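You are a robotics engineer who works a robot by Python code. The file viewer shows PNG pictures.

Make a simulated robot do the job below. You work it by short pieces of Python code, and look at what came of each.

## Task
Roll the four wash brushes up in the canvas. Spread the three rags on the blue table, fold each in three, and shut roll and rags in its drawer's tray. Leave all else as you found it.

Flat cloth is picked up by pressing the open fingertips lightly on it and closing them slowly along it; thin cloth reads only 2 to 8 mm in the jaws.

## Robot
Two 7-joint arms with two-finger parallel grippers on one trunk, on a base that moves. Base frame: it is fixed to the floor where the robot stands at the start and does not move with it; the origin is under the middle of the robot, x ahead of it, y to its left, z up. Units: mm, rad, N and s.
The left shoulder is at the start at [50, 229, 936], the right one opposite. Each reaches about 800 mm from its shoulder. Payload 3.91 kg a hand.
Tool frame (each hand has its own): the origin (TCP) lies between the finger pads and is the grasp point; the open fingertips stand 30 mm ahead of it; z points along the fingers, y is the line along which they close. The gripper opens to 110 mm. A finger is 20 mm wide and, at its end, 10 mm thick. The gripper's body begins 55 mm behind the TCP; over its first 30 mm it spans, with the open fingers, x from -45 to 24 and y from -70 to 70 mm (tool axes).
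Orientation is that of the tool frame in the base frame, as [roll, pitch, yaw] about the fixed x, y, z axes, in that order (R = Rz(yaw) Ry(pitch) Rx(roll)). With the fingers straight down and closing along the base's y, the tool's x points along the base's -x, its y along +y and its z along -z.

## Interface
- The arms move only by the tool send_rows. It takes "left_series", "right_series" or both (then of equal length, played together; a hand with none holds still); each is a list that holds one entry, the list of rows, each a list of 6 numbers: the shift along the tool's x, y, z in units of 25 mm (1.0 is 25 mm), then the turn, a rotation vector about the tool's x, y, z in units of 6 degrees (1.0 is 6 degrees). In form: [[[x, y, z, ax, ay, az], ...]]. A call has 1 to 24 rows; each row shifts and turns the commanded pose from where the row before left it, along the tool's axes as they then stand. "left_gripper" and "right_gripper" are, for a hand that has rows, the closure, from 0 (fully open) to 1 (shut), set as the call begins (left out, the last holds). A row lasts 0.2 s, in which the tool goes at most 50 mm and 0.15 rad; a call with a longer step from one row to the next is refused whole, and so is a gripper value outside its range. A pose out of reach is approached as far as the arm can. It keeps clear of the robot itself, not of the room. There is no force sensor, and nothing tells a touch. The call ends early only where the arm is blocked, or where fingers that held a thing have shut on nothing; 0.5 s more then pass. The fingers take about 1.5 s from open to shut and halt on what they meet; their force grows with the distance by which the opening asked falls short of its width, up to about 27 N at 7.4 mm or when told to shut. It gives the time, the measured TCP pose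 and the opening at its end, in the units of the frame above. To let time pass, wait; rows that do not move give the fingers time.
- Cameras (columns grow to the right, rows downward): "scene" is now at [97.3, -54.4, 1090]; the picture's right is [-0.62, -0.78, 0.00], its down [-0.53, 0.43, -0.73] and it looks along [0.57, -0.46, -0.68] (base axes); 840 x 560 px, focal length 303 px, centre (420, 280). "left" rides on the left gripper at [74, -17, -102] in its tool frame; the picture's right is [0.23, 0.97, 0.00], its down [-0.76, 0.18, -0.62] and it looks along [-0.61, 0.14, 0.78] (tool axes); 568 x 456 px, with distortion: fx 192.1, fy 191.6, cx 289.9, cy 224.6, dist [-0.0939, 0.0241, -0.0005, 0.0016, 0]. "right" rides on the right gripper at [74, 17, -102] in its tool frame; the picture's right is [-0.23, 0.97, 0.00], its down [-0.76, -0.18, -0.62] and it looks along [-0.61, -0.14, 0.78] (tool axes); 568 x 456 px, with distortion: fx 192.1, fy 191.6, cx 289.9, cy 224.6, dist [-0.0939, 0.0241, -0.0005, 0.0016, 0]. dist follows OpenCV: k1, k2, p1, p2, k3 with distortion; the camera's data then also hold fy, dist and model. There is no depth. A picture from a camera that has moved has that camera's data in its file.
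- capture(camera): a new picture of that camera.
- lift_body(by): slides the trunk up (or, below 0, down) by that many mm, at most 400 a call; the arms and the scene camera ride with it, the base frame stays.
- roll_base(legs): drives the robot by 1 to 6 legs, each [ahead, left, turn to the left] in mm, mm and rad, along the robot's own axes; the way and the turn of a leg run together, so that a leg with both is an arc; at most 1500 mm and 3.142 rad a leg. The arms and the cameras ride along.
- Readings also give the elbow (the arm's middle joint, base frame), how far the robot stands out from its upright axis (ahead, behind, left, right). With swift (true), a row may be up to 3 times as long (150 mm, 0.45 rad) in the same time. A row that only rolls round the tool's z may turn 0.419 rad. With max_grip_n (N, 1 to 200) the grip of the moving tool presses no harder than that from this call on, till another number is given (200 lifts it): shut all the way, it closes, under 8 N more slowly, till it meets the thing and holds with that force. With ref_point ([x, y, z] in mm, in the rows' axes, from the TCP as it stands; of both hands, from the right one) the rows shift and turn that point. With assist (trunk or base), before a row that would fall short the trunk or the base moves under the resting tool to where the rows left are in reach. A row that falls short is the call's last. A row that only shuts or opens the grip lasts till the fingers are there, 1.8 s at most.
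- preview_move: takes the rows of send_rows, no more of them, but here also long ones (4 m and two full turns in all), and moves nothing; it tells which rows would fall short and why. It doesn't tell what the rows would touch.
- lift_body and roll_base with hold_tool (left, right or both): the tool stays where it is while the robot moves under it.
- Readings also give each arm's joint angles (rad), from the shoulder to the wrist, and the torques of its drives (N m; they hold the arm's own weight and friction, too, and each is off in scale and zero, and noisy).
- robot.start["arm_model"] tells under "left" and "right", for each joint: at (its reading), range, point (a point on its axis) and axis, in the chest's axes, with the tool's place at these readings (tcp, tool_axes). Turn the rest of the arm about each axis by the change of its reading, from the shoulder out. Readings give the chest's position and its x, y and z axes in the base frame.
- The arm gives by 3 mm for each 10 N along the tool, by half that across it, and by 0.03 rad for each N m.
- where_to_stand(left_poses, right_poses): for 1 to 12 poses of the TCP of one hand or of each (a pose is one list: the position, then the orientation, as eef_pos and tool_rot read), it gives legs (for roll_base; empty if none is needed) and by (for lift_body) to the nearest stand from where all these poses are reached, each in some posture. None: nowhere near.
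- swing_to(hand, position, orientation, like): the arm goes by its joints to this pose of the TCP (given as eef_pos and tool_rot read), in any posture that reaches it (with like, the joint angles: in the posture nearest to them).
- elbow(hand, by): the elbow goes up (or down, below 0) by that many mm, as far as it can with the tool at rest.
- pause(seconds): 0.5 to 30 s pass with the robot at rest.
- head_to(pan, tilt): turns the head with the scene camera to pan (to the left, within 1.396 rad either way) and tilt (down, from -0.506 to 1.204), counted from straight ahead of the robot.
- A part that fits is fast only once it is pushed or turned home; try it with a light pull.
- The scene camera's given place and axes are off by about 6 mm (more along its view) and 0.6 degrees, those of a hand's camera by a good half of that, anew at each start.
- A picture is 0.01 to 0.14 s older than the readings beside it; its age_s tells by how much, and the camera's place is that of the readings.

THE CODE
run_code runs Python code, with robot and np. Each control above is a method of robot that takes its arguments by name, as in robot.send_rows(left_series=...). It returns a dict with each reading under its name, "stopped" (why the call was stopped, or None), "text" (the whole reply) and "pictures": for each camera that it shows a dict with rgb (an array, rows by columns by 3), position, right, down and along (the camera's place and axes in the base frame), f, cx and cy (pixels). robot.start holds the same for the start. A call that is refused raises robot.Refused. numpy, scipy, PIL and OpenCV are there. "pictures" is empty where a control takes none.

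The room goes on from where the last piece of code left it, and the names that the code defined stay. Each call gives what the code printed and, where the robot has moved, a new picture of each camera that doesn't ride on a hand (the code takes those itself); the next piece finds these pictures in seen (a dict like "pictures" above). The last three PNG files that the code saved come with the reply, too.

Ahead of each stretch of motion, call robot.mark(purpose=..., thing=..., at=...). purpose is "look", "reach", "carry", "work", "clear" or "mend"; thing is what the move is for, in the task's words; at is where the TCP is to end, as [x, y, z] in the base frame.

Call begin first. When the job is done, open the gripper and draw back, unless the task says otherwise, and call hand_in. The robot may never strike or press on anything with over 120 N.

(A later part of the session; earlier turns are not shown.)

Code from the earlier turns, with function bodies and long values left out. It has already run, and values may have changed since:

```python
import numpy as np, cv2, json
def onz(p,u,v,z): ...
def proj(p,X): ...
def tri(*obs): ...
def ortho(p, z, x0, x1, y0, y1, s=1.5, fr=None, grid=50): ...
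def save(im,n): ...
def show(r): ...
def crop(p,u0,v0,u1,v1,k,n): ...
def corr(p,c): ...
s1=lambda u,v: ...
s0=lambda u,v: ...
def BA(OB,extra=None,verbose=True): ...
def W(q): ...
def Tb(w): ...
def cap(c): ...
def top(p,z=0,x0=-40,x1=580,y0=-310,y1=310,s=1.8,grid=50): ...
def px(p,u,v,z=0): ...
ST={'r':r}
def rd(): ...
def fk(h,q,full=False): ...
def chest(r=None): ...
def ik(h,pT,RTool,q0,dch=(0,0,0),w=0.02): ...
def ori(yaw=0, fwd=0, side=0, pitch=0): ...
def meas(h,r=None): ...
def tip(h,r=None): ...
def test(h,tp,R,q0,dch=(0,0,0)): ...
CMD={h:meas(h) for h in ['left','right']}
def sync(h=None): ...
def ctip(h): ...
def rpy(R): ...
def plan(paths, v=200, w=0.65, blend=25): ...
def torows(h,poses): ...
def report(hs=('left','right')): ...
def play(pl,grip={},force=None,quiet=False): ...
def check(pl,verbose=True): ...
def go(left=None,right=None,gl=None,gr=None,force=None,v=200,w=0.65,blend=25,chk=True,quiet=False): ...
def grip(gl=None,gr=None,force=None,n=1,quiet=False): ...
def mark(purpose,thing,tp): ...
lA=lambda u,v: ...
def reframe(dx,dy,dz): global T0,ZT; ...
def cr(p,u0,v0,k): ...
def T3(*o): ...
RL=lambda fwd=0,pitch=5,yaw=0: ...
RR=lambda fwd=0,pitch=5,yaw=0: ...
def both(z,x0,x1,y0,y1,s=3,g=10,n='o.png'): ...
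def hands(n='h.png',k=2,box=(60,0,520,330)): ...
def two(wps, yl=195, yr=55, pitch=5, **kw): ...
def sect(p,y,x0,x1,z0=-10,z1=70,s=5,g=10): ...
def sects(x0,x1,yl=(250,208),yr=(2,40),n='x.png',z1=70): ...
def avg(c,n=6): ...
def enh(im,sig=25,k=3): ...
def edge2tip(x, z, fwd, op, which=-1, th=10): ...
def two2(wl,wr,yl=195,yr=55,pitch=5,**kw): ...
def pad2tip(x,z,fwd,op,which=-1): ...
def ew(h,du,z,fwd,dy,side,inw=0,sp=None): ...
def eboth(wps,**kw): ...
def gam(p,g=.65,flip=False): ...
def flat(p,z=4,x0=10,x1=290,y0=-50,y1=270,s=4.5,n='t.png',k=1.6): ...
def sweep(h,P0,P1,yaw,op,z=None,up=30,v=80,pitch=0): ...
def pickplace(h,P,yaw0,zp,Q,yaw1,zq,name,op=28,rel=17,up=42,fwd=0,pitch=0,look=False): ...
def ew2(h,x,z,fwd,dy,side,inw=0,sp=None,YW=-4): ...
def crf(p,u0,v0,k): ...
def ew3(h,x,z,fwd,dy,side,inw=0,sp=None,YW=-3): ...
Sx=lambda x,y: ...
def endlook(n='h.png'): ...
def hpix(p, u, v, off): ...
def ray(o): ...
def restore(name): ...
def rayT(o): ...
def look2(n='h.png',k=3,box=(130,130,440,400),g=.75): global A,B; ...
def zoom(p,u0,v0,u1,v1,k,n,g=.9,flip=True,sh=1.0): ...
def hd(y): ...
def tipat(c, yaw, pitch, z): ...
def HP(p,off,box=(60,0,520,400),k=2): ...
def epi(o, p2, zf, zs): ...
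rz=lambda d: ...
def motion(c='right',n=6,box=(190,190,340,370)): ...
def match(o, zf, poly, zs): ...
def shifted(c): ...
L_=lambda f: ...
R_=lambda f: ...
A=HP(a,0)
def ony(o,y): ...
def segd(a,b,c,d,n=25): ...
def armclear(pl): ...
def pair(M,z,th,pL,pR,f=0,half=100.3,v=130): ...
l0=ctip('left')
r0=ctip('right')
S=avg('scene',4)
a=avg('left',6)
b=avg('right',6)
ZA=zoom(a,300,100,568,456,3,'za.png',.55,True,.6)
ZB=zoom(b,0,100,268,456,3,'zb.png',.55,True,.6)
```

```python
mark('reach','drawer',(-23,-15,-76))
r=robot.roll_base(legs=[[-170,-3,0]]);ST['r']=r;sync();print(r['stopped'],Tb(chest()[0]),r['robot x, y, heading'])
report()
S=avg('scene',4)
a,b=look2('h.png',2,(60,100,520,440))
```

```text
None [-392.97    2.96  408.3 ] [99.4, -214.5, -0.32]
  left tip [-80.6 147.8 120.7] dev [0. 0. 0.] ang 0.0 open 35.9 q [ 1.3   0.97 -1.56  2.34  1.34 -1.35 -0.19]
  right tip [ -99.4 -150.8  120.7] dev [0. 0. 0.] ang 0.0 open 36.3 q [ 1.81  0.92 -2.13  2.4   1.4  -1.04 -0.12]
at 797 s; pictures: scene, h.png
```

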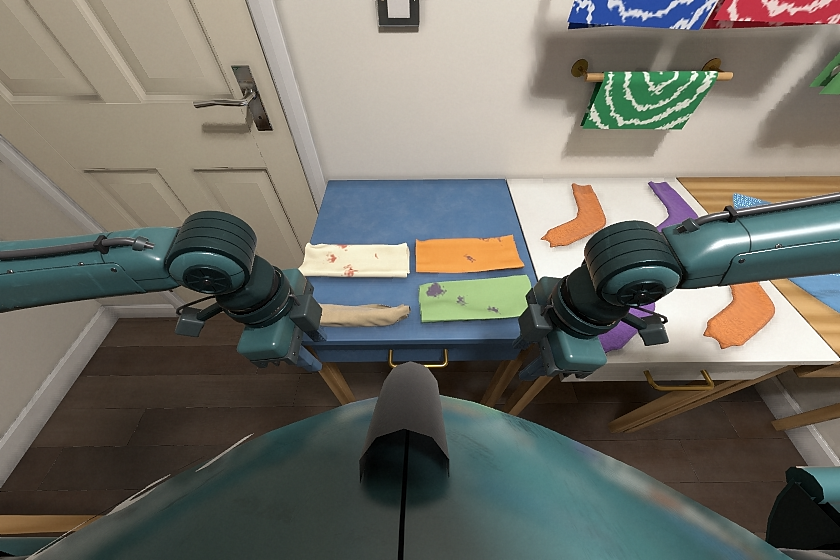

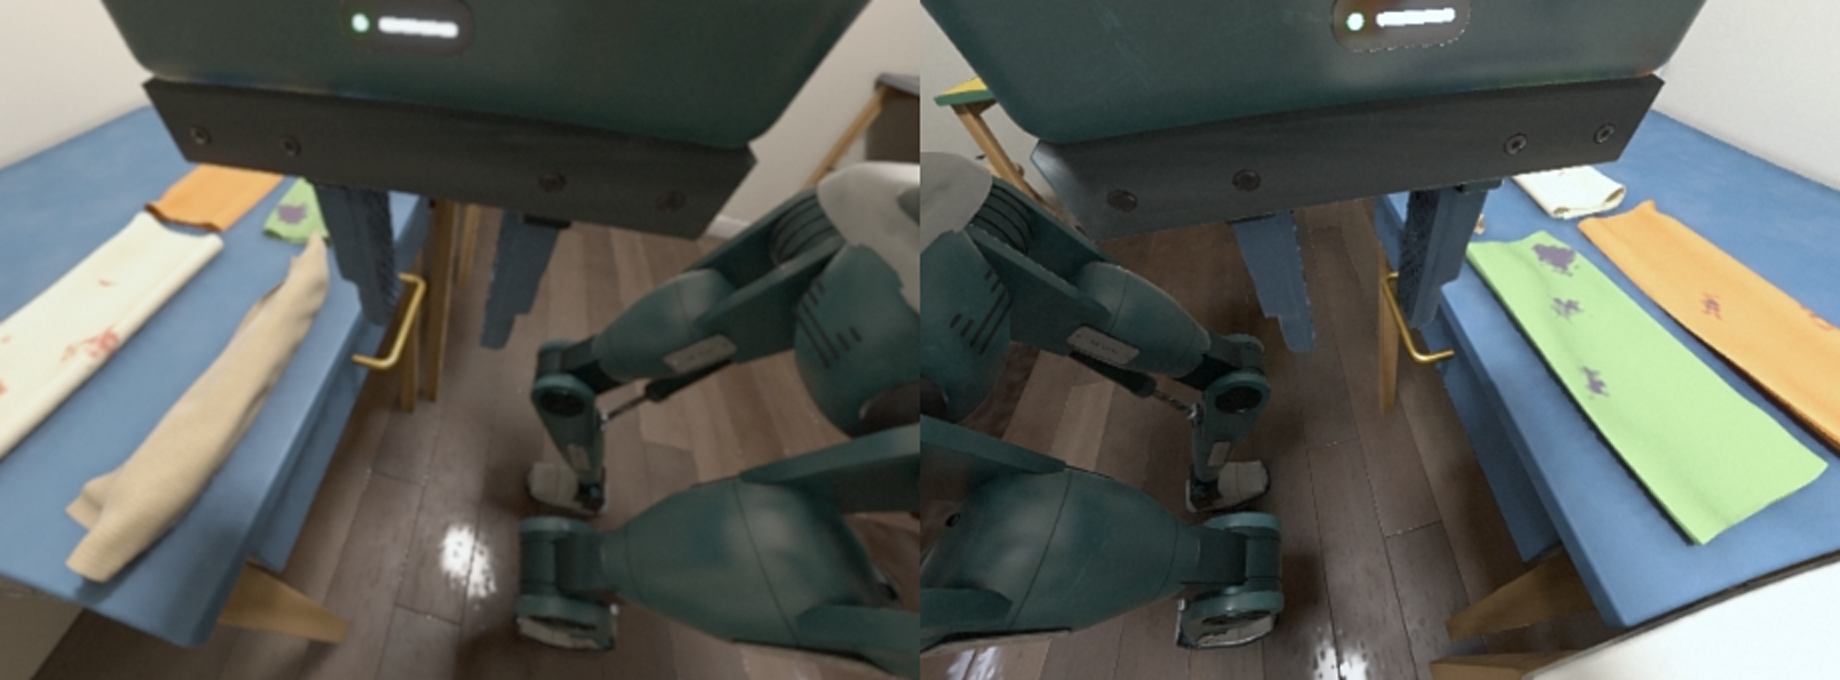

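```python
ZS=zoom(S,290,300,560,400,6,'zs.png',.6,False,.8)
ZA=zoom(a,160,210,300,420,5,'za.png',.55,True,.6)
ZB=zoom(b,270,210,410,420,5,'zb.png',.55,True,.6)
```

```text
at 797 s; pictures: zs.png, za.png, zb.png
```

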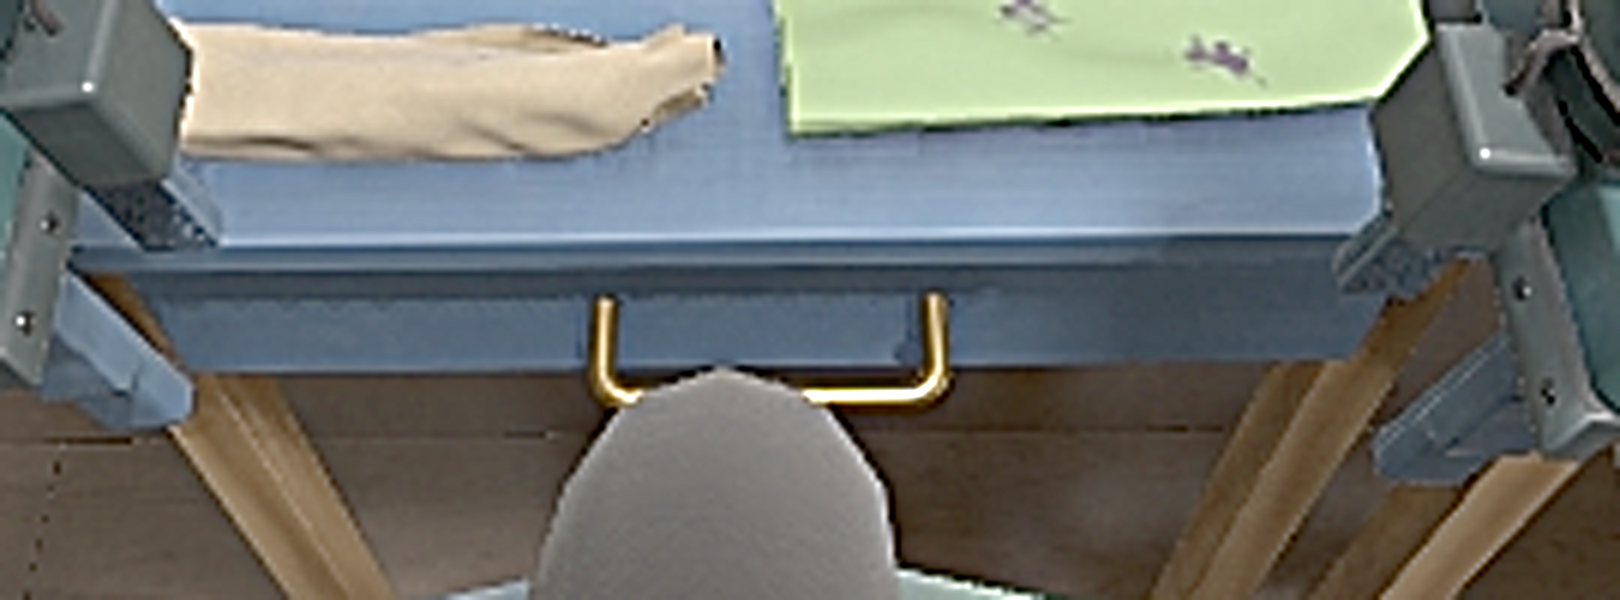

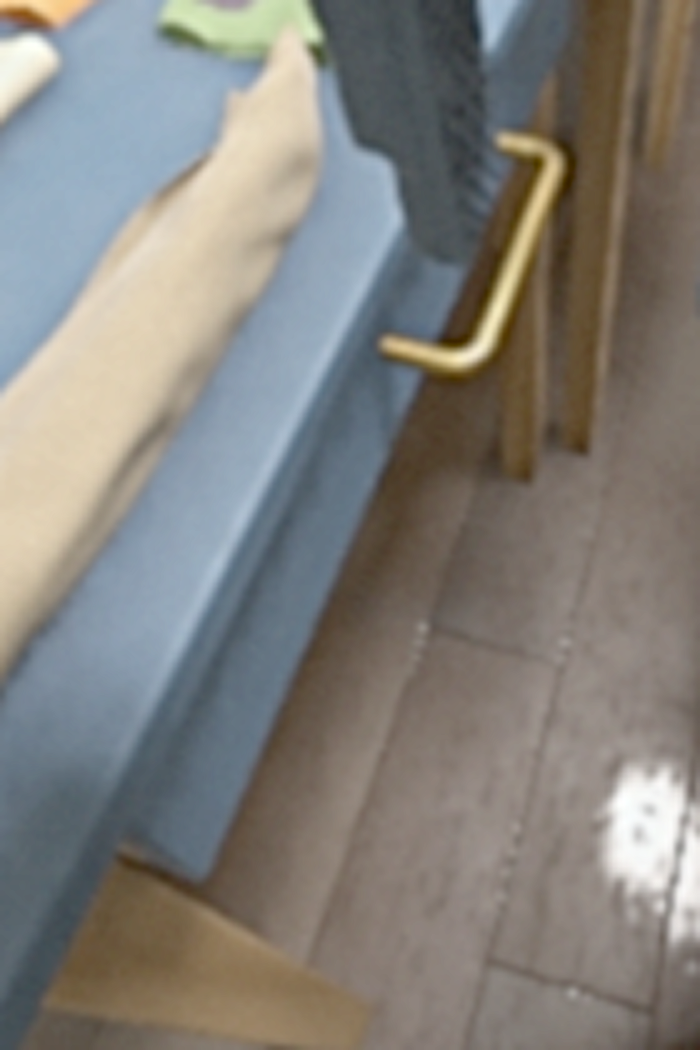

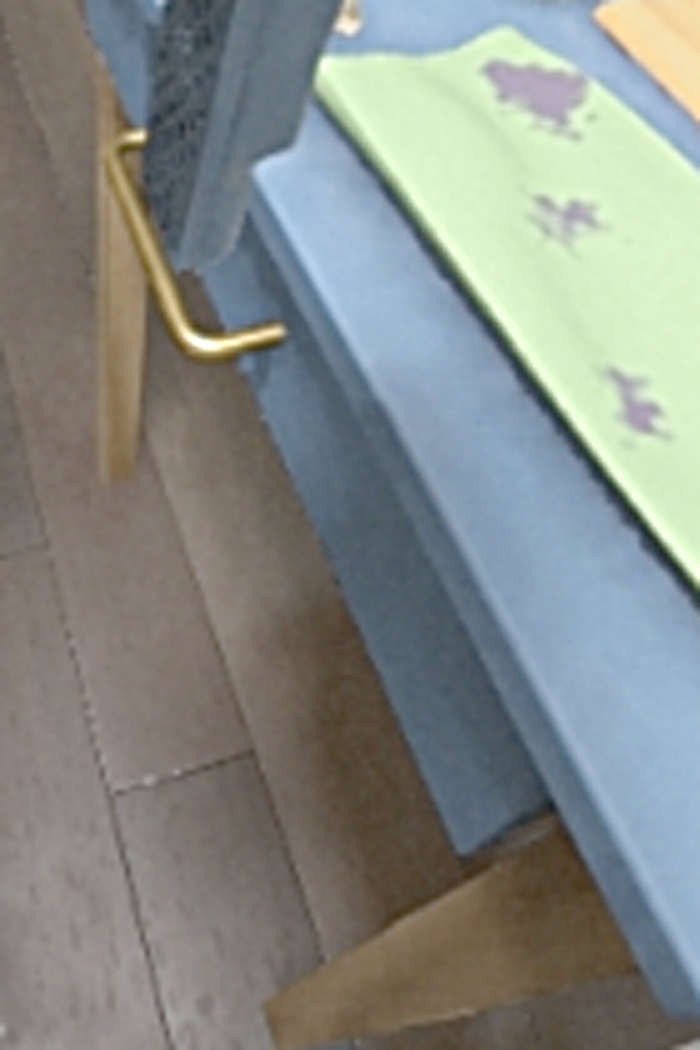

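```python
print('foot R',T3(ZA(497,140),ZB(283,331),ZS(933,297)))
print('foot L',T3(ZA(381,345),ZS(604,300)))
print('bend R',T3(ZA(563,152),ZB(195,352),ZS(937,395)))
print('bend L',T3(ZA(475,365),ZB(110,145),ZS(601,398)))
print('front LL',T3(ZA(205,882),ZS(195,373)),'front LR',T3(ZB(461,856),ZS(1350,360)))
qr=np.array(ST['r']['right_joint angles'])
q=test('right',(-60,-60,20),RR(25,15),qr)
q=test('right',(-14,-10,-85),RR(45,20),q)
q=test('right',(-100,-10,-88),RR(35,20),q)
q=test('right',(-200,-10,-90),RR(15,20),q)
q=test('right',(-280,-10,-90),RR(15,20),q,(-100,0,0))
```

```text
foot R (array([  9.3, -59.7, -71.8]), [3.8, 2.6, 1.4])
foot L (array([ 13.8,  60. , -74.4]), [1.5, 1.5])
bend R (array([-25.3, -59.3, -72.5]), [1.1, 1.7, 0.9])
bend L (array([-23.2,  59. , -74.9]), [1.1, 0.4, 1.5])
front LL (array([  17.1,  227.1, -144.6]), [1.2, 1.2]) front LR (array([  11.4, -225.3, -130.6]), [1.2, 1.2])
right (-60, -60, 20) q [ 1.26  0.62 -2.08  2.26  0.38 -1.13  0.39] err 0.0 0.0 elbow [ -97. -393.  320.]
right (-14, -10, -85) q [ 0.95  0.39 -2.15  1.77 -0.28 -1.06  0.62] err 0.0 0.0 elbow [-114. -331.  228.]
right (-100, -10, -88) q [ 0.89  0.41 -2.19  1.94 -0.19 -1.15  0.61] err 0.0 0.0 elbow [-125. -336.  218.]
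right (-200, -10, -90) q [ 0.87  0.42 -2.2   2.08  0.08 -1.11  0.6 ] err 0.0 0.0 elbow [-130. -339.  213.]
right (-280, -10, -90) q [ 0.91  0.43 -2.18  2.06  0.13 -1.06  0.58] err 0.0 0.0 elbow [-223. -341.  223.]
at 797 s; pictures: none, as the robot has not moved
```

```python
def hb(x,lean,d=13,y=-10,pitch=18):
    l=np.radians(lean);return np.array([x+d*np.sin(l),y,-75-d*np.cos(l)]),RR(lean,pitch)
p,R=hb(-23,50)
mark('reach','drawer',p)
go(right=[(p-R[:,2]*75,R),(p-R[:,2]*22,R,90)],gr=31)
b=avg('right',4);a=avg('left',4)
ZB=zoom(b,150,170,450,370,4,'zb.png',.6,True,.6)
ZA=zoom(a,160,210,360,360,5,'za.png',.6,True,.6)
```

```text
right tip [-30.  -17.  -69.9] dev [-1.  -0.2  0. ] ang 0.3 open 31.4 q [ 0.88  0.42 -2.13  1.84 -0.38 -1.2   0.58]
at 800 s; pictures: scene, zb.png, za.png
```

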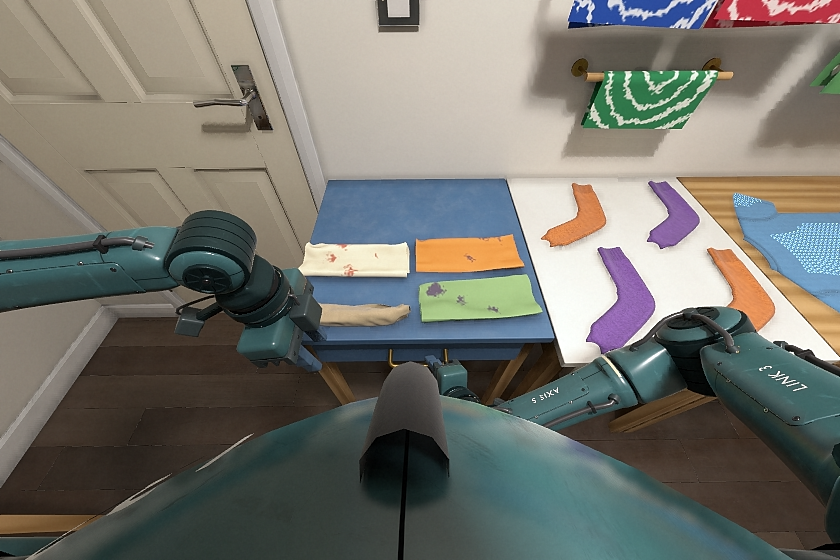

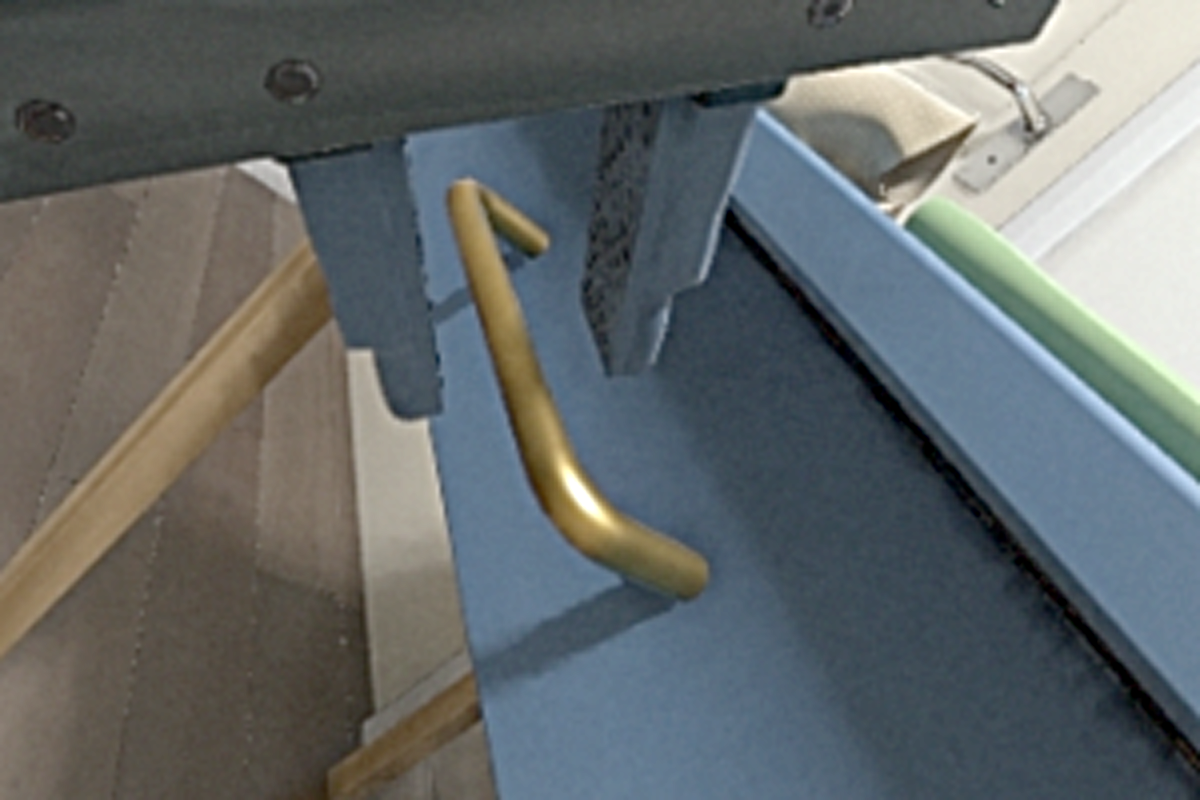

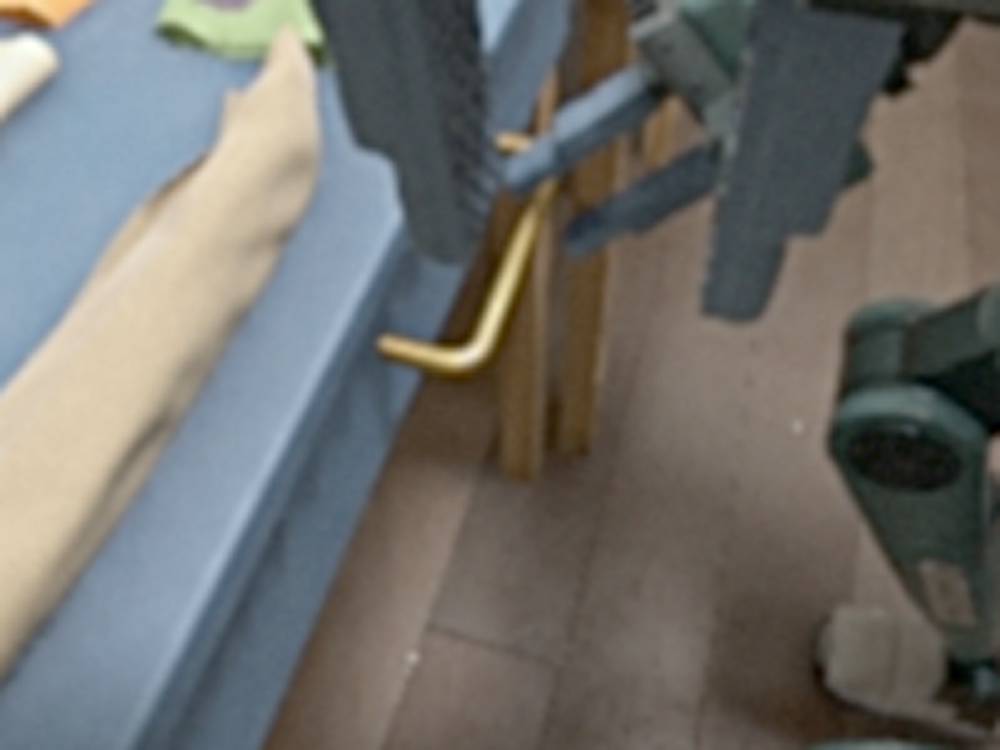

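```python
p,R=hb(-23,50)
go(right=[(p,R,60)])
grip(None,0,25)
mark('work','drawer',hb(-190,18)[0])
go(right=[(*hb(-53,48),50)])
```

```text
right tip [-13.9  -9.7 -83.2] dev [-0.9  0.3  0.2] ang 0.3 open 31.4 q [ 0.88  0.38 -2.11  1.75 -0.37 -1.14  0.59]
  right tip [-13.   -9.6 -82.5] dev [0.1 0.4 0.9] ang 0.1 open 9.6 q [ 0.88  0.38 -2.12  1.75 -0.37 -1.14  0.59]
  right tip [-41.6  -9.8 -82.8] dev [1.8 0.2 0.9] ang 0.7 open 9.6 q [ 0.85  0.39 -2.14  1.8  -0.38 -1.21  0.58]
at 803 s; pictures: scene
```

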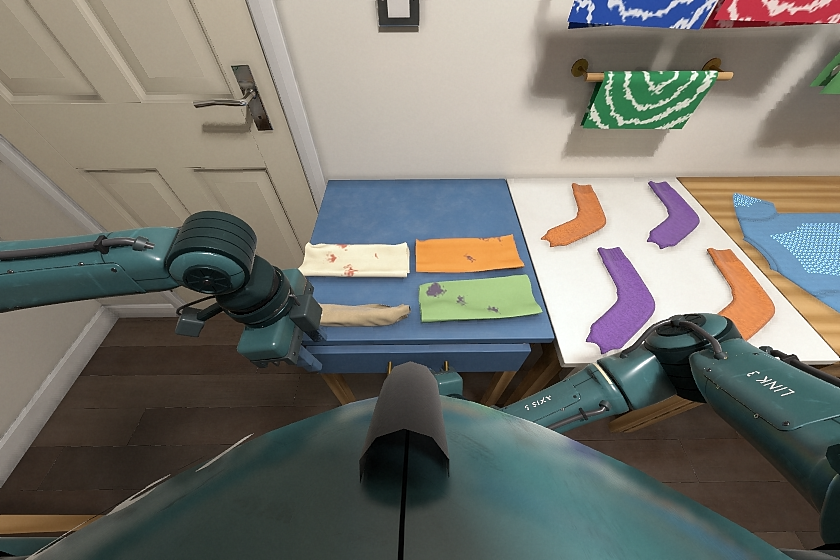

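```python
go(right=[(*hb(-110,38),110),(*hb(-195,22),110)],blend=0)
S=avg('scene',4)
a,b=look2('h.png',2,(60,100,520,440))
```

```text
STOP None time_s: 804.2
left_eef_pos: [443.3, -169.0, 929.2]
left_tool_rot: [-3.14, 0.173, 1.258]
left_gripper_width: 35.9
left_joint angles: [1.299, 0.974, -1.562, 2.344, 1.344, -1.354, -0.19]
left_joint torques: [8.0, 1.11, 5.14, 2.25, 0.01, 0.22, 0.05]
left_elbow: [471.9, 160.9, 1135.8]
right_eef_pos: [329.4, -313.2, 718.0]
right_tool_rot: [-2.538, 0.257, -1.707]
right_gripper_width: 9.6
right_joint angles: [0.824, 0.414, -2.149, 1.993, -0.175, -1.244, 0.545]
right_joint torques: [5.46, -0.35, 1.3, 5.17, 0.42, 0.67, 0.22]
right_elbow: [234.9, -615.9, 981.0]
right hand out of reach, approached as far 
  right tip [-128.6  -10.4  -84.9] dev [61.5 -0.4  2.2] ang 11.3 open 9.6 q [ 0.82  0.41 -2.15  1.99 -0.18 -1.24  0.55]
Traceback (most recent call last):
  File "code257", line 1, in <module>
    go(right=[(*hb(-110,38),110),(*hb(-195,22),110)],blend=0)
    ~~^^^^^^^^^^^^^^^^^^^^^^^^^^^^^^^^^^^^^^^^^^^^^^^^^^^^^^^
  File "code12", line 74, in go
    return play(pl,{h:g for h,g in (('left',gl),('right',gr)) if g is not None},force,quiet)
  File "code12", line 57, in play
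    print('STOP',r['stopped'],r['text'][:600]);report(hs);raise RuntimeError('stopped')
                                                          ^^^^^^^^^^^^^^^^^^^^^^^^^^^^^
RuntimeError: stopped
at 804 s; pictures: scene
```

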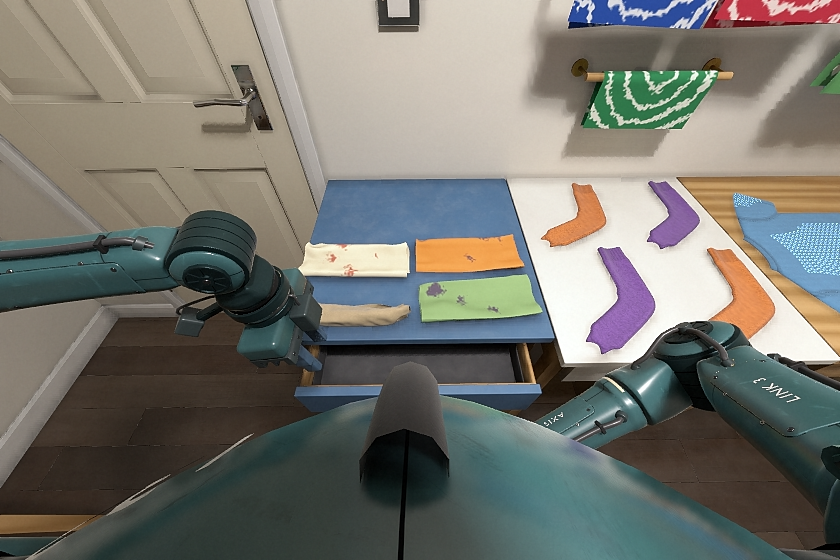

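```python
print(ST['r']['text'][480:1500])
S=avg('scene',4)
a,b=look2('h.png',2,(60,100,520,440),.55)
ZS=zoom(S,280,320,560,420,6,'zs.png',.55,False,.8)
```

```text
.46, -0.35, 1.3, 5.17, 0.42, 0.67, 0.22]
right_elbow: [234.9, -615.9, 981.0]
right hand out of reach, approached as far as the arm can: row 5 (row 5: the arm would meet the robot's body; short by 18.0 mm and 0.07 rad)
right joints allow a turn about the tool's z of: [0.0, 0.0]
trunk travel left (down, up): [-407.0, 96.0]
robot x, y, heading: [100.8, -214.3, -0.321]
stands out: [370.0, 300.0, 530.0, 410.0]
chest position: [99.9, -214.2, 1186.9]
chest axes: [[0.9484, -0.3172, -0.0001], [0.3172, 0.9484, 0.0], [0.0001, 0.0, 1.0]]
head pan, tilt: [0.0, 0.901]
at 804 s; pictures: h.png, zs.png
```

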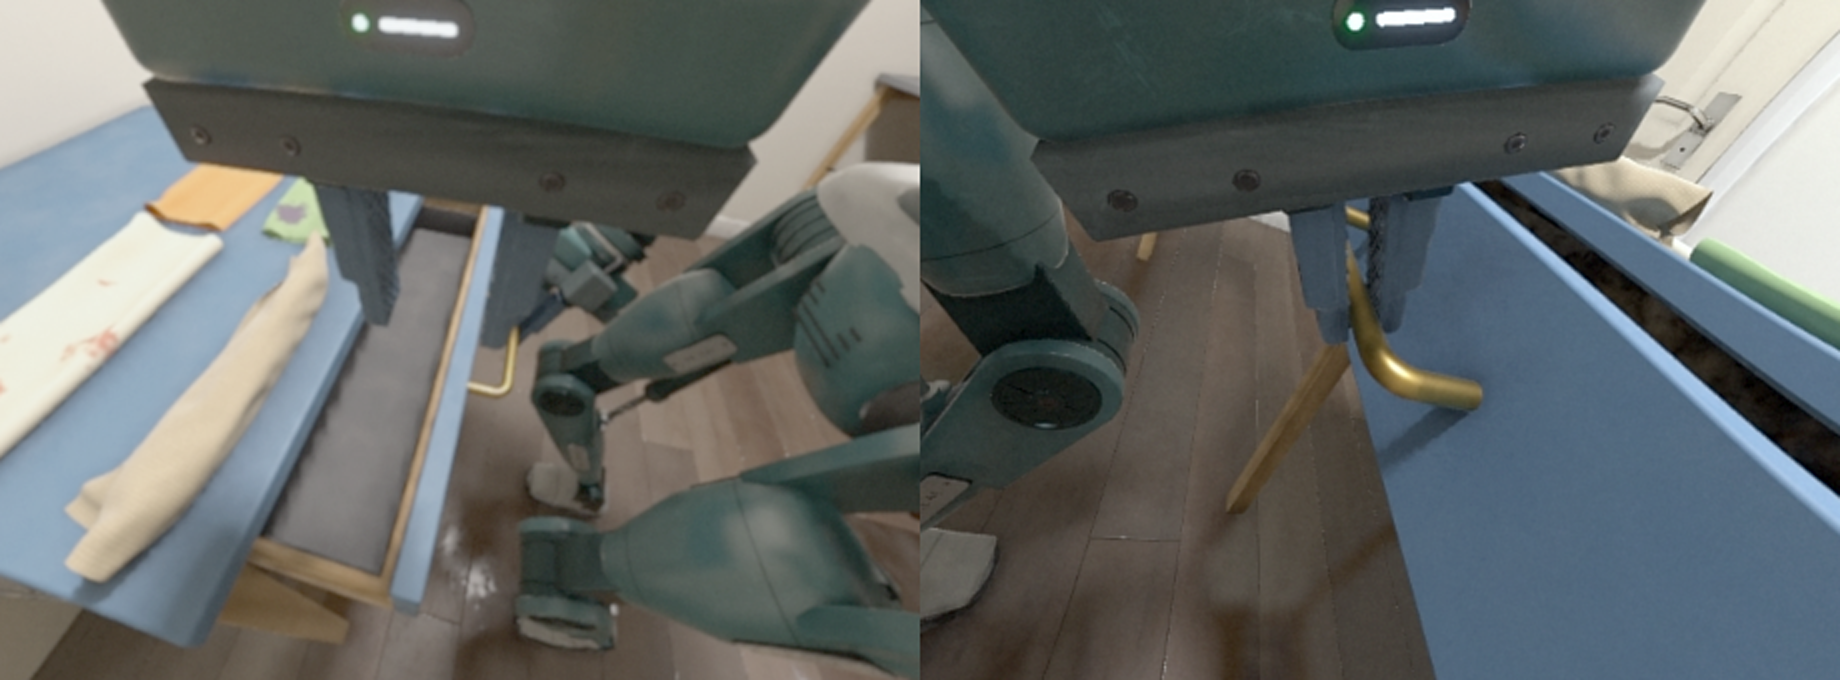

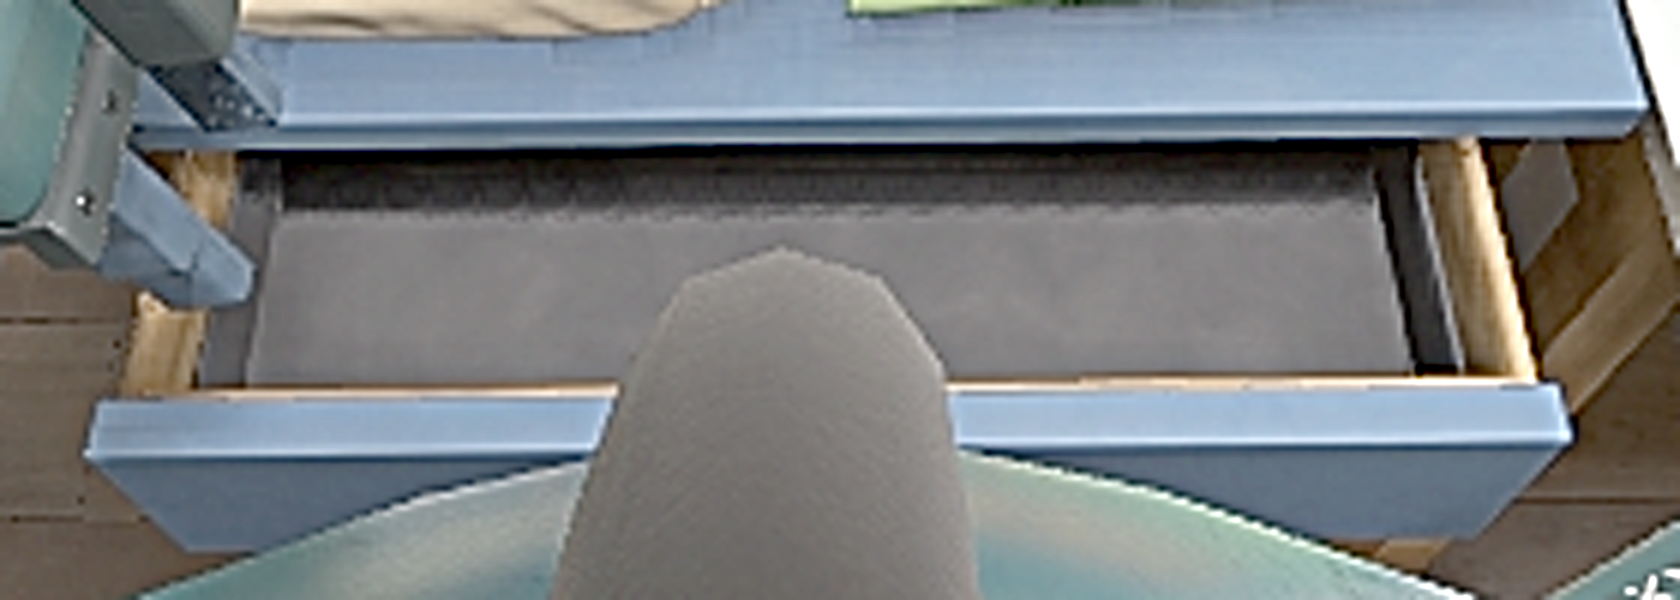

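```python
sync('right')
ZA=zoom(a,160,180,330,420,4,'za.png',.55,True,.6)
for xe,le in ((-215,5),(-235,0),(-250,0),(-255,-5)):
    pl=plan(dict(right=[(*hb(-150,15),110),(*hb(xe,le),110)]),blend=0)
    r=robot.preview_move(right_series=[torows('right',pl['right'])]);print(xe,le,len(pl['right']),r['text'][:400]);print()
```

```text
-215 5 6 right hand would fall short: row 6 (row 6: the arm would meet the robot's body; short by 8.0 mm and 0.017 rad; the last pose is in reach with the trunk moved by -100.0 mm; with assist the robot looks for a place from which the rows are in reach)

-235 0 7 right hand would fall short: row 6, 7 (row 6: the arm would meet the robot's body; short by 8.0 mm and 0.035 rad; no clear posture reaches the last pose from here; it does with the base -71.0 mm ahead and 71.0 to the left; with assist the robot looks for a place from which the rows are in reach)

-250 0 8 right hand would fall short: row 6, 7, 8 (row 6: the arm would meet the robot's body; short by 6.0 mm and 0.017 rad; no clear posture reaches the last pose from here; it does with the base -71.0 mm ahead and 71.0 to the left; with assist the robot looks for a place from which the rows are in reach)

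-255 -5 8 right hand would fall short: row 6, 7, 8 (row 6: the arm would meet the robot's body; short by 7.0 mm and 0.017 rad; no clear posture reaches the last pose from here; it does with the base -71.0 mm ahead and 71.0 to the left; with assist the robot looks for a place from which the rows are in reach)
at 804 s; pictures: scene, za.png
```

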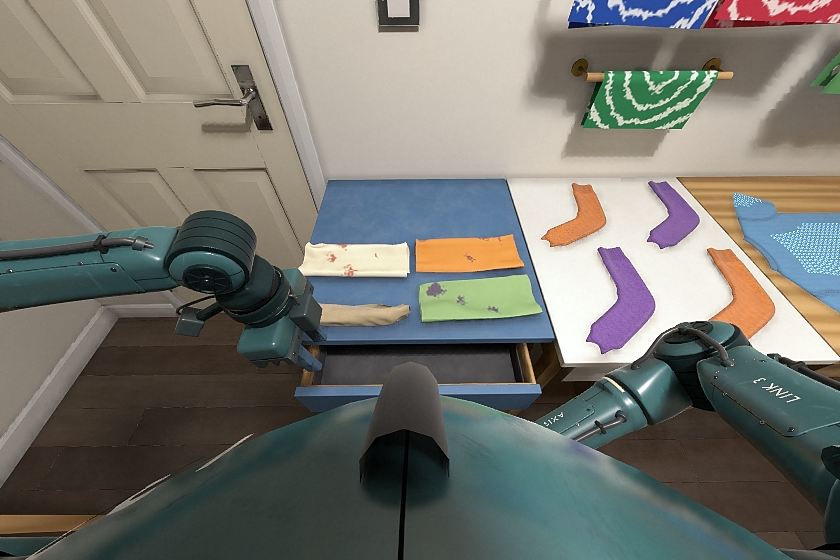

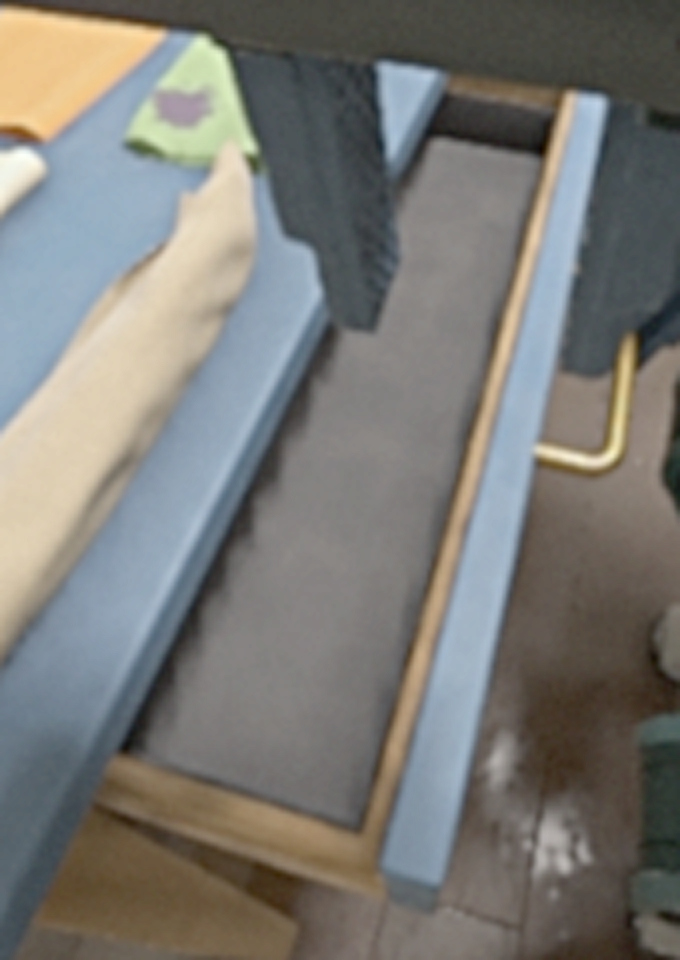

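```python
def yz(*os):
    M=[];v=[]
    for o in os:
        P0,d=rayT(o);n=np.array([-d[2],d[1]]);n/=np.linalg.norm(n);M.append(n);v.append(n@P0[1:])
    return np.linalg.lstsq(np.array(M),np.array(v),rcond=None)[0].round(1)
print('floor/right wall',yz(ZS(1392,270),ZA(490,146)))
print('tray rim right',yz(ZS(1443,270),ZA(500,99)))
print('box top right',yz(ZS(1490,270),ZA(500,80)))
print('panel top LL',T3(ZS(88,453),ZA(437,882)),'panel top back L',T3(ZS(100,402),ZA(383,866)))
print('box inner corner L',T3(ZS(160,395),ZA(361,828)))
zf=yz(ZS(1392,270),ZA(490,146))[1]
print('left floor',px(*ZS(262,300),zf).round(), 'right floor',px(*ZS(1392,270),zf).round())
```

```text
floor/right wall [-211.4 -116.7]
tray rim right [-216.4  -75.8]
box top right [-230.2  -68.5]
panel top LL (array([-96.3, 227.1, -30. ]), [1.4, 1.4]) panel top back L (array([-80.9, 227.1, -29.6]), [1.3, 1.3])
box inner corner L (array([-70.1, 217.7, -53.9]), [1.8, 1.8])
left floor [ -15.  212. -117.] right floor [  -8. -211. -117.]
at 804 s; pictures: none, as the robot has not moved
```

```python
mark('work','drawer',hb(-268,8)[0])
r=robot.roll_base(legs=[[-70,0,0]]);ST['r']=r;sync();print(r['stopped'],Tb(chest()[0]),r['robot x, y, heading']);report()
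yb=tip('right')[1]
go(right=[(*hb(-225,20,y=yb),90),(*hb(-268,8,y=yb),70)],blend=0)
S=avg('scene',4)
a,b=look2('h.png',2,(60,100,520,440),.6)
```

```text
None [-462.41    3.22  407.9 ] [32.7, -192.3, -0.321]
  left tip [-150.   147.9  120.7] dev [0. 0. 0.] ang 0.0 open 35.9 q [ 1.3   0.97 -1.56  2.34  1.34 -1.35 -0.19]
  right tip [-201.4  -10.2  -85. ] dev [0. 0. 0.] ang 0.0 open 9.6 q [ 0.82  0.42 -2.15  2.   -0.17 -1.24  0.55]
STOP stopped in row 3 (right hand): the arm was blocked; the commanded pose is now the measured one time_s: 806.4
left_eef_pos: [377.5, -147.3, 929.2]
left_tool_rot: [-3.14, 0.173, 1.258]
left_gripper_width: 35.9
left_joint angles: [1.299, 0.974, -1.562, 2.344, 1.344, -1.354, -0.19]
left_joint torques: [8.12, 1.09, 5.68, 2.43, -0.02, 0.26, 0.03]
left_elbow: [407.1, 183.0, 1136.1]
right_eef_pos: [248.0, -286.2, 719.6]
right_tool_rot: [-2.716, 0.281, -1.751]
right_gripper_width: 9.6
right_joint angles: [0.85, 0.436, -2.112, 2.039, 0.024, -1.171, 0.494]
right_joint torques: [9.58, 0.36, 4.43, 3.37, -0.95, -0.42, 0.02]
right_elbow: [172.0, -601.9, 989.0]
right joints allow a turn about the tool'
  right tip [-218.8  -10.2  -85.7] dev [47.4  0.   2.2] ang 15.4 open 9.6 q [ 0.85  0.44 -2.11  2.04  0.02 -1.17  0.49]
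Traceback (most recent call last):
  File "code261", line 4, in <module>
    go(right=[(*hb(-225,20,y=yb),90),(*hb(-268,8,y=yb),70)],blend=0)
    ~~^^^^^^^^^^^^^^^^^^^^^^^^^^^^^^^^^^^^^^^^^^^^^^^^^^^^^^^^^^^^^^
  File "code12", line 74, in go
    return play(pl,{h:g for h,g in (('left',gl),('right',gr)) if g is not None},force,quiet)
  File "code12", line 57, in play
    print('STOP',r['stopped'],r['text'][:600]);report(hs);raise RuntimeError('stopped')
                                                          ^^^^^^^^^^^^^^^^^^^^^^^^^^^^^
RuntimeError: stopped
at 806 s; pictures: scene
```

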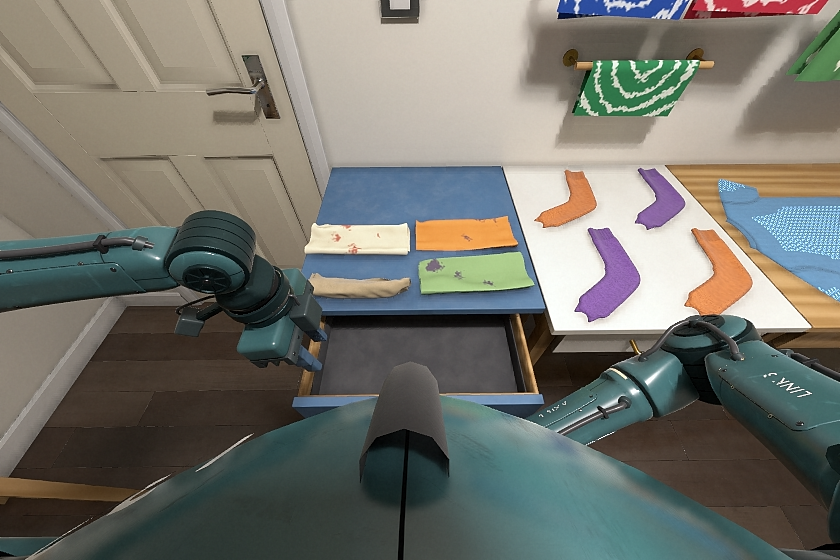

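```python
sync();print(ST['r']['text'][480:1200])
S=avg('scene',4)
a,b=look2('h.png',2,(60,100,520,440),.6)
flat(S,3,-20,400,-290,310,2.0,'t.png',1.2)
ZS=zoom(S,280,300,560,430,6,'zs.png',.55,False,.8)
```

```text
.58, 0.36, 4.43, 3.37, -0.95, -0.42, 0.02]
right_elbow: [172.0, -601.9, 989.0]
right joints allow a turn about the tool's z of: [0.0, 0.0]
trunk travel left (down, up): [-407.0, 96.0]
robot x, y, heading: [32.3, -192.2, -0.321]
stands out: [370.0, 300.0, 530.0, 410.0]
chest position: [34.3, -192.4, 1186.9]
chest axes: [[0.9484, -0.3172, 0.0002], [0.3172, 0.9484, 0.0], [-0.0002, 0.0, 1.0]]
head pan, tilt: [0.0, 0.901]
stopped in row 3 (right hand): the arm was blocked; the commanded pose is now the measured one
at 806 s; pictures: h.png, t.png, zs.png
```

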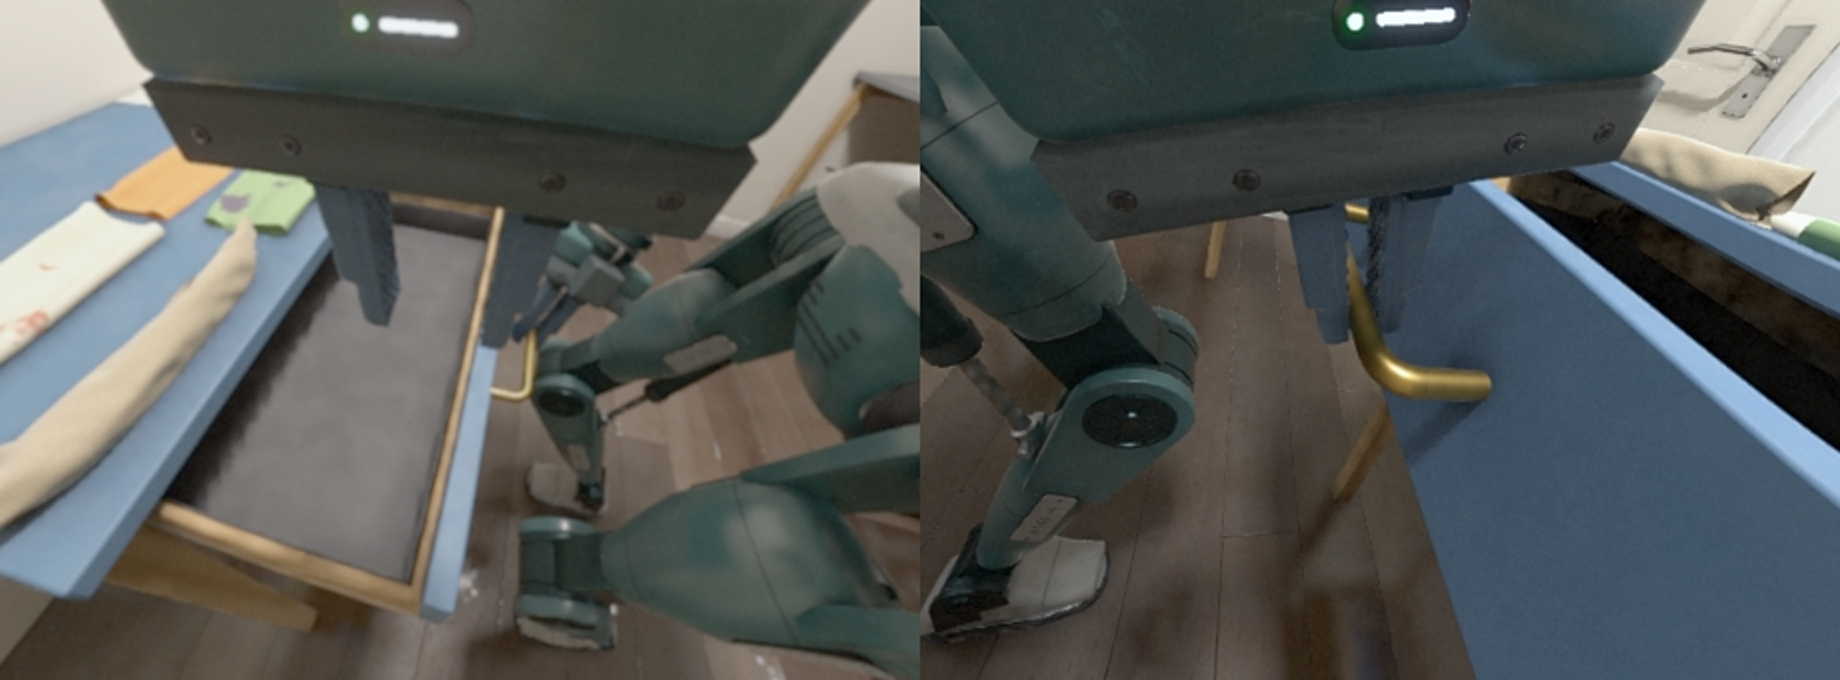

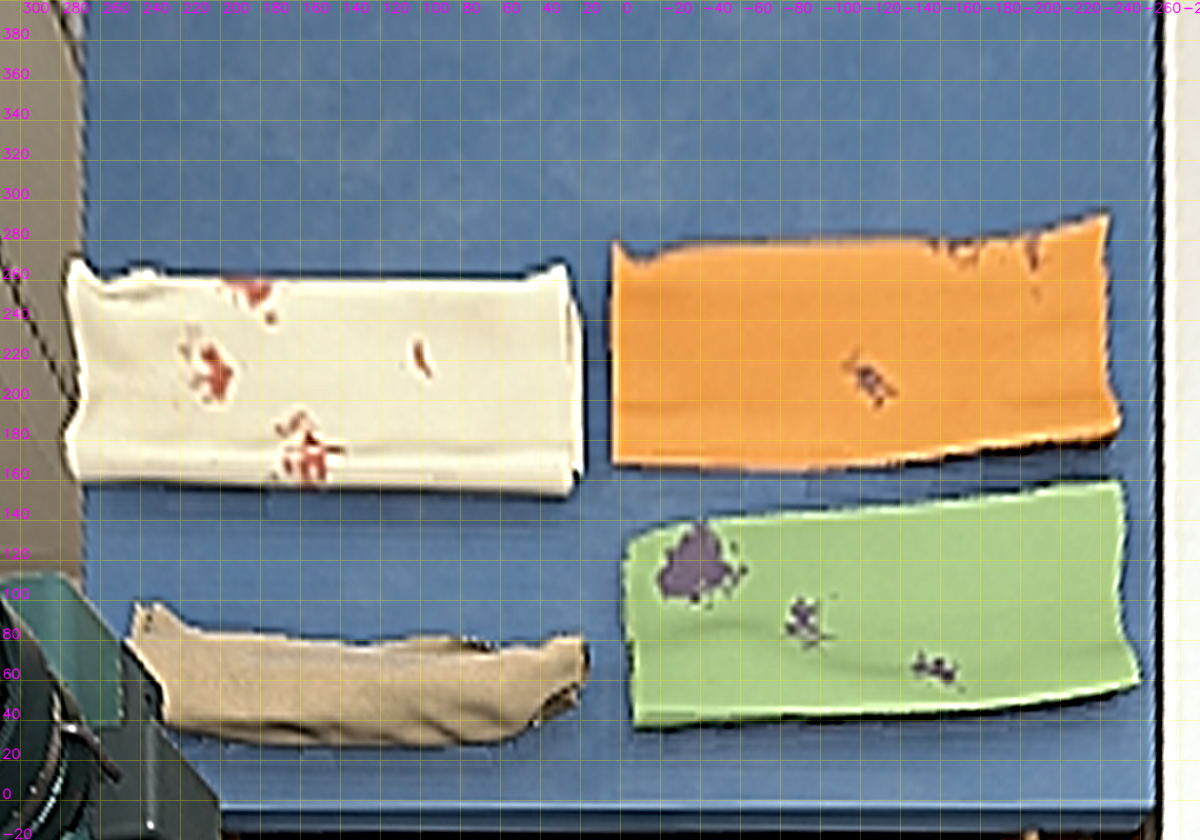

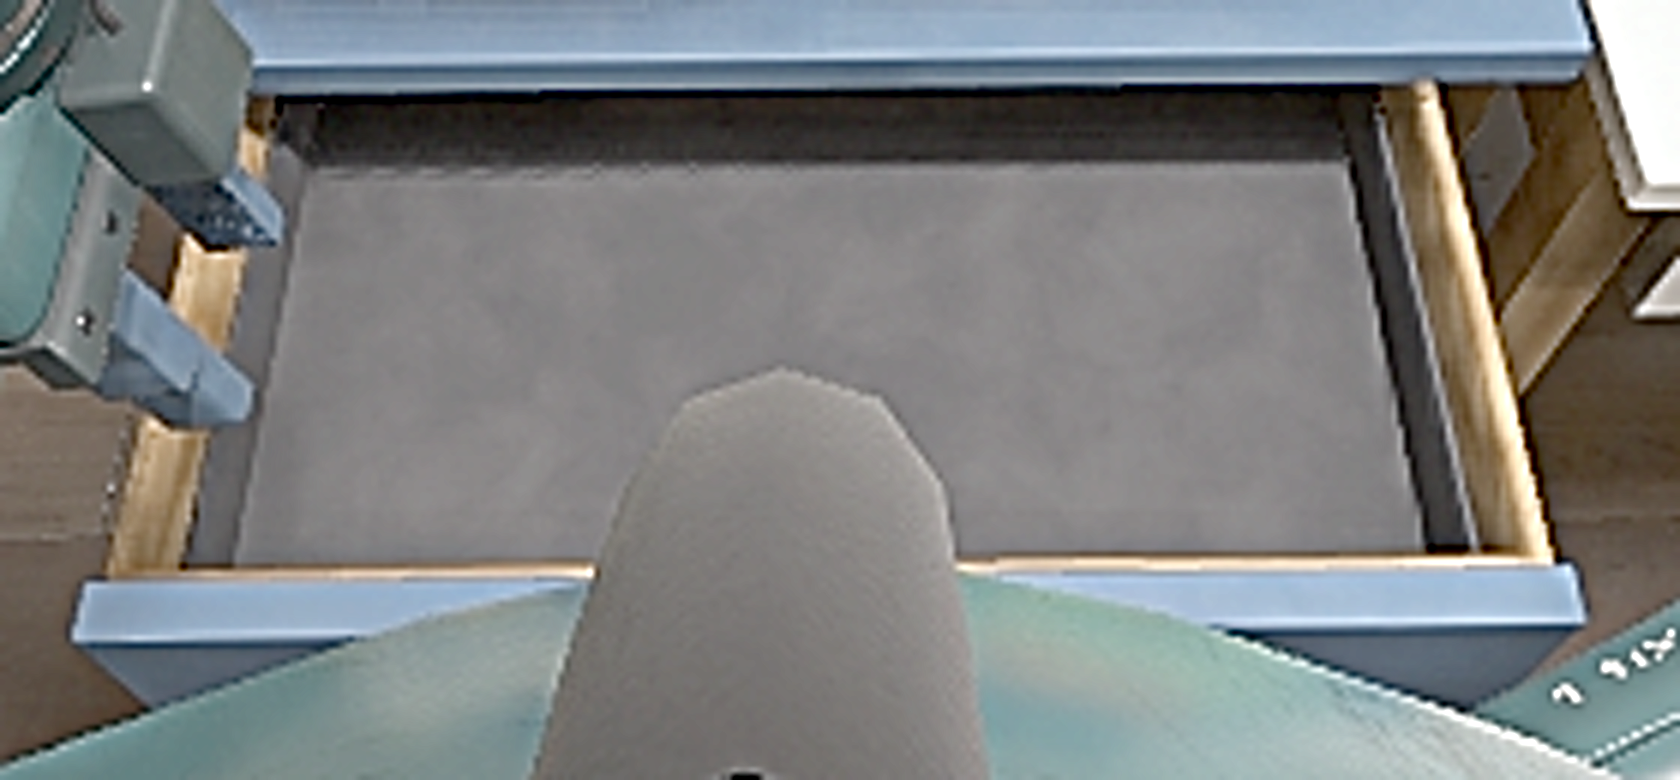

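```python
print('panel TL',px(*ZS(73,638),-29).round(),px(*ZS(85,582),-29).round(),'TR',px(*ZS(1585,622),-29).round(),'floor far',px(*ZS(800,95),-117).round(),'box inner',px(*A(411,583),-55).round(),px(*A(424,613),-29).round())
p0=ctip('right');R0=CMD['right'][1]
mark('clear','drawer',p0-R0[:,2]*45)
grip(None,30,20,quiet=True)
mark('reach','roll',(54,32,50))
go(right=[(p0-R0[:,2]*40,R0,110),((-205,-15,15),RR(10,14)),((-80,5,75),RR(0,8)),((54,32,52),RR(0,6))],left=[(None,None),((-120,165,115),RL(0,9)),((-40,205,95),RL(0,8)),((52,243,52),RL(0,6))],gl=58,gr=58)
S=avg('scene',4)
a,b=look2('h.png',3,(150,200,450,400))
```

```text
panel TL [-186.  228.  -29.] [-170.  228.  -29.] TR [-187. -227.  -29.] floor far [  54.   12. -117.] box inner [-158.  217.  -55.] [-169.  231.  -29.]
  left tip [ 51.5 243.4  51.6] dev [-0.5  0.4 -0.4] ang 0.5 open 57.7 q [ 1.28  0.78 -1.56  1.44  1.48 -1.28 -0.92]
  right tip [57.  31.2 54.8] dev [ 3.  -0.8  2.8] ang 0.5 open 57.7 q [ 1.33  0.09 -1.64  1.1   1.44 -1.29 -0.55]
at 810 s; pictures: scene, h.png
```

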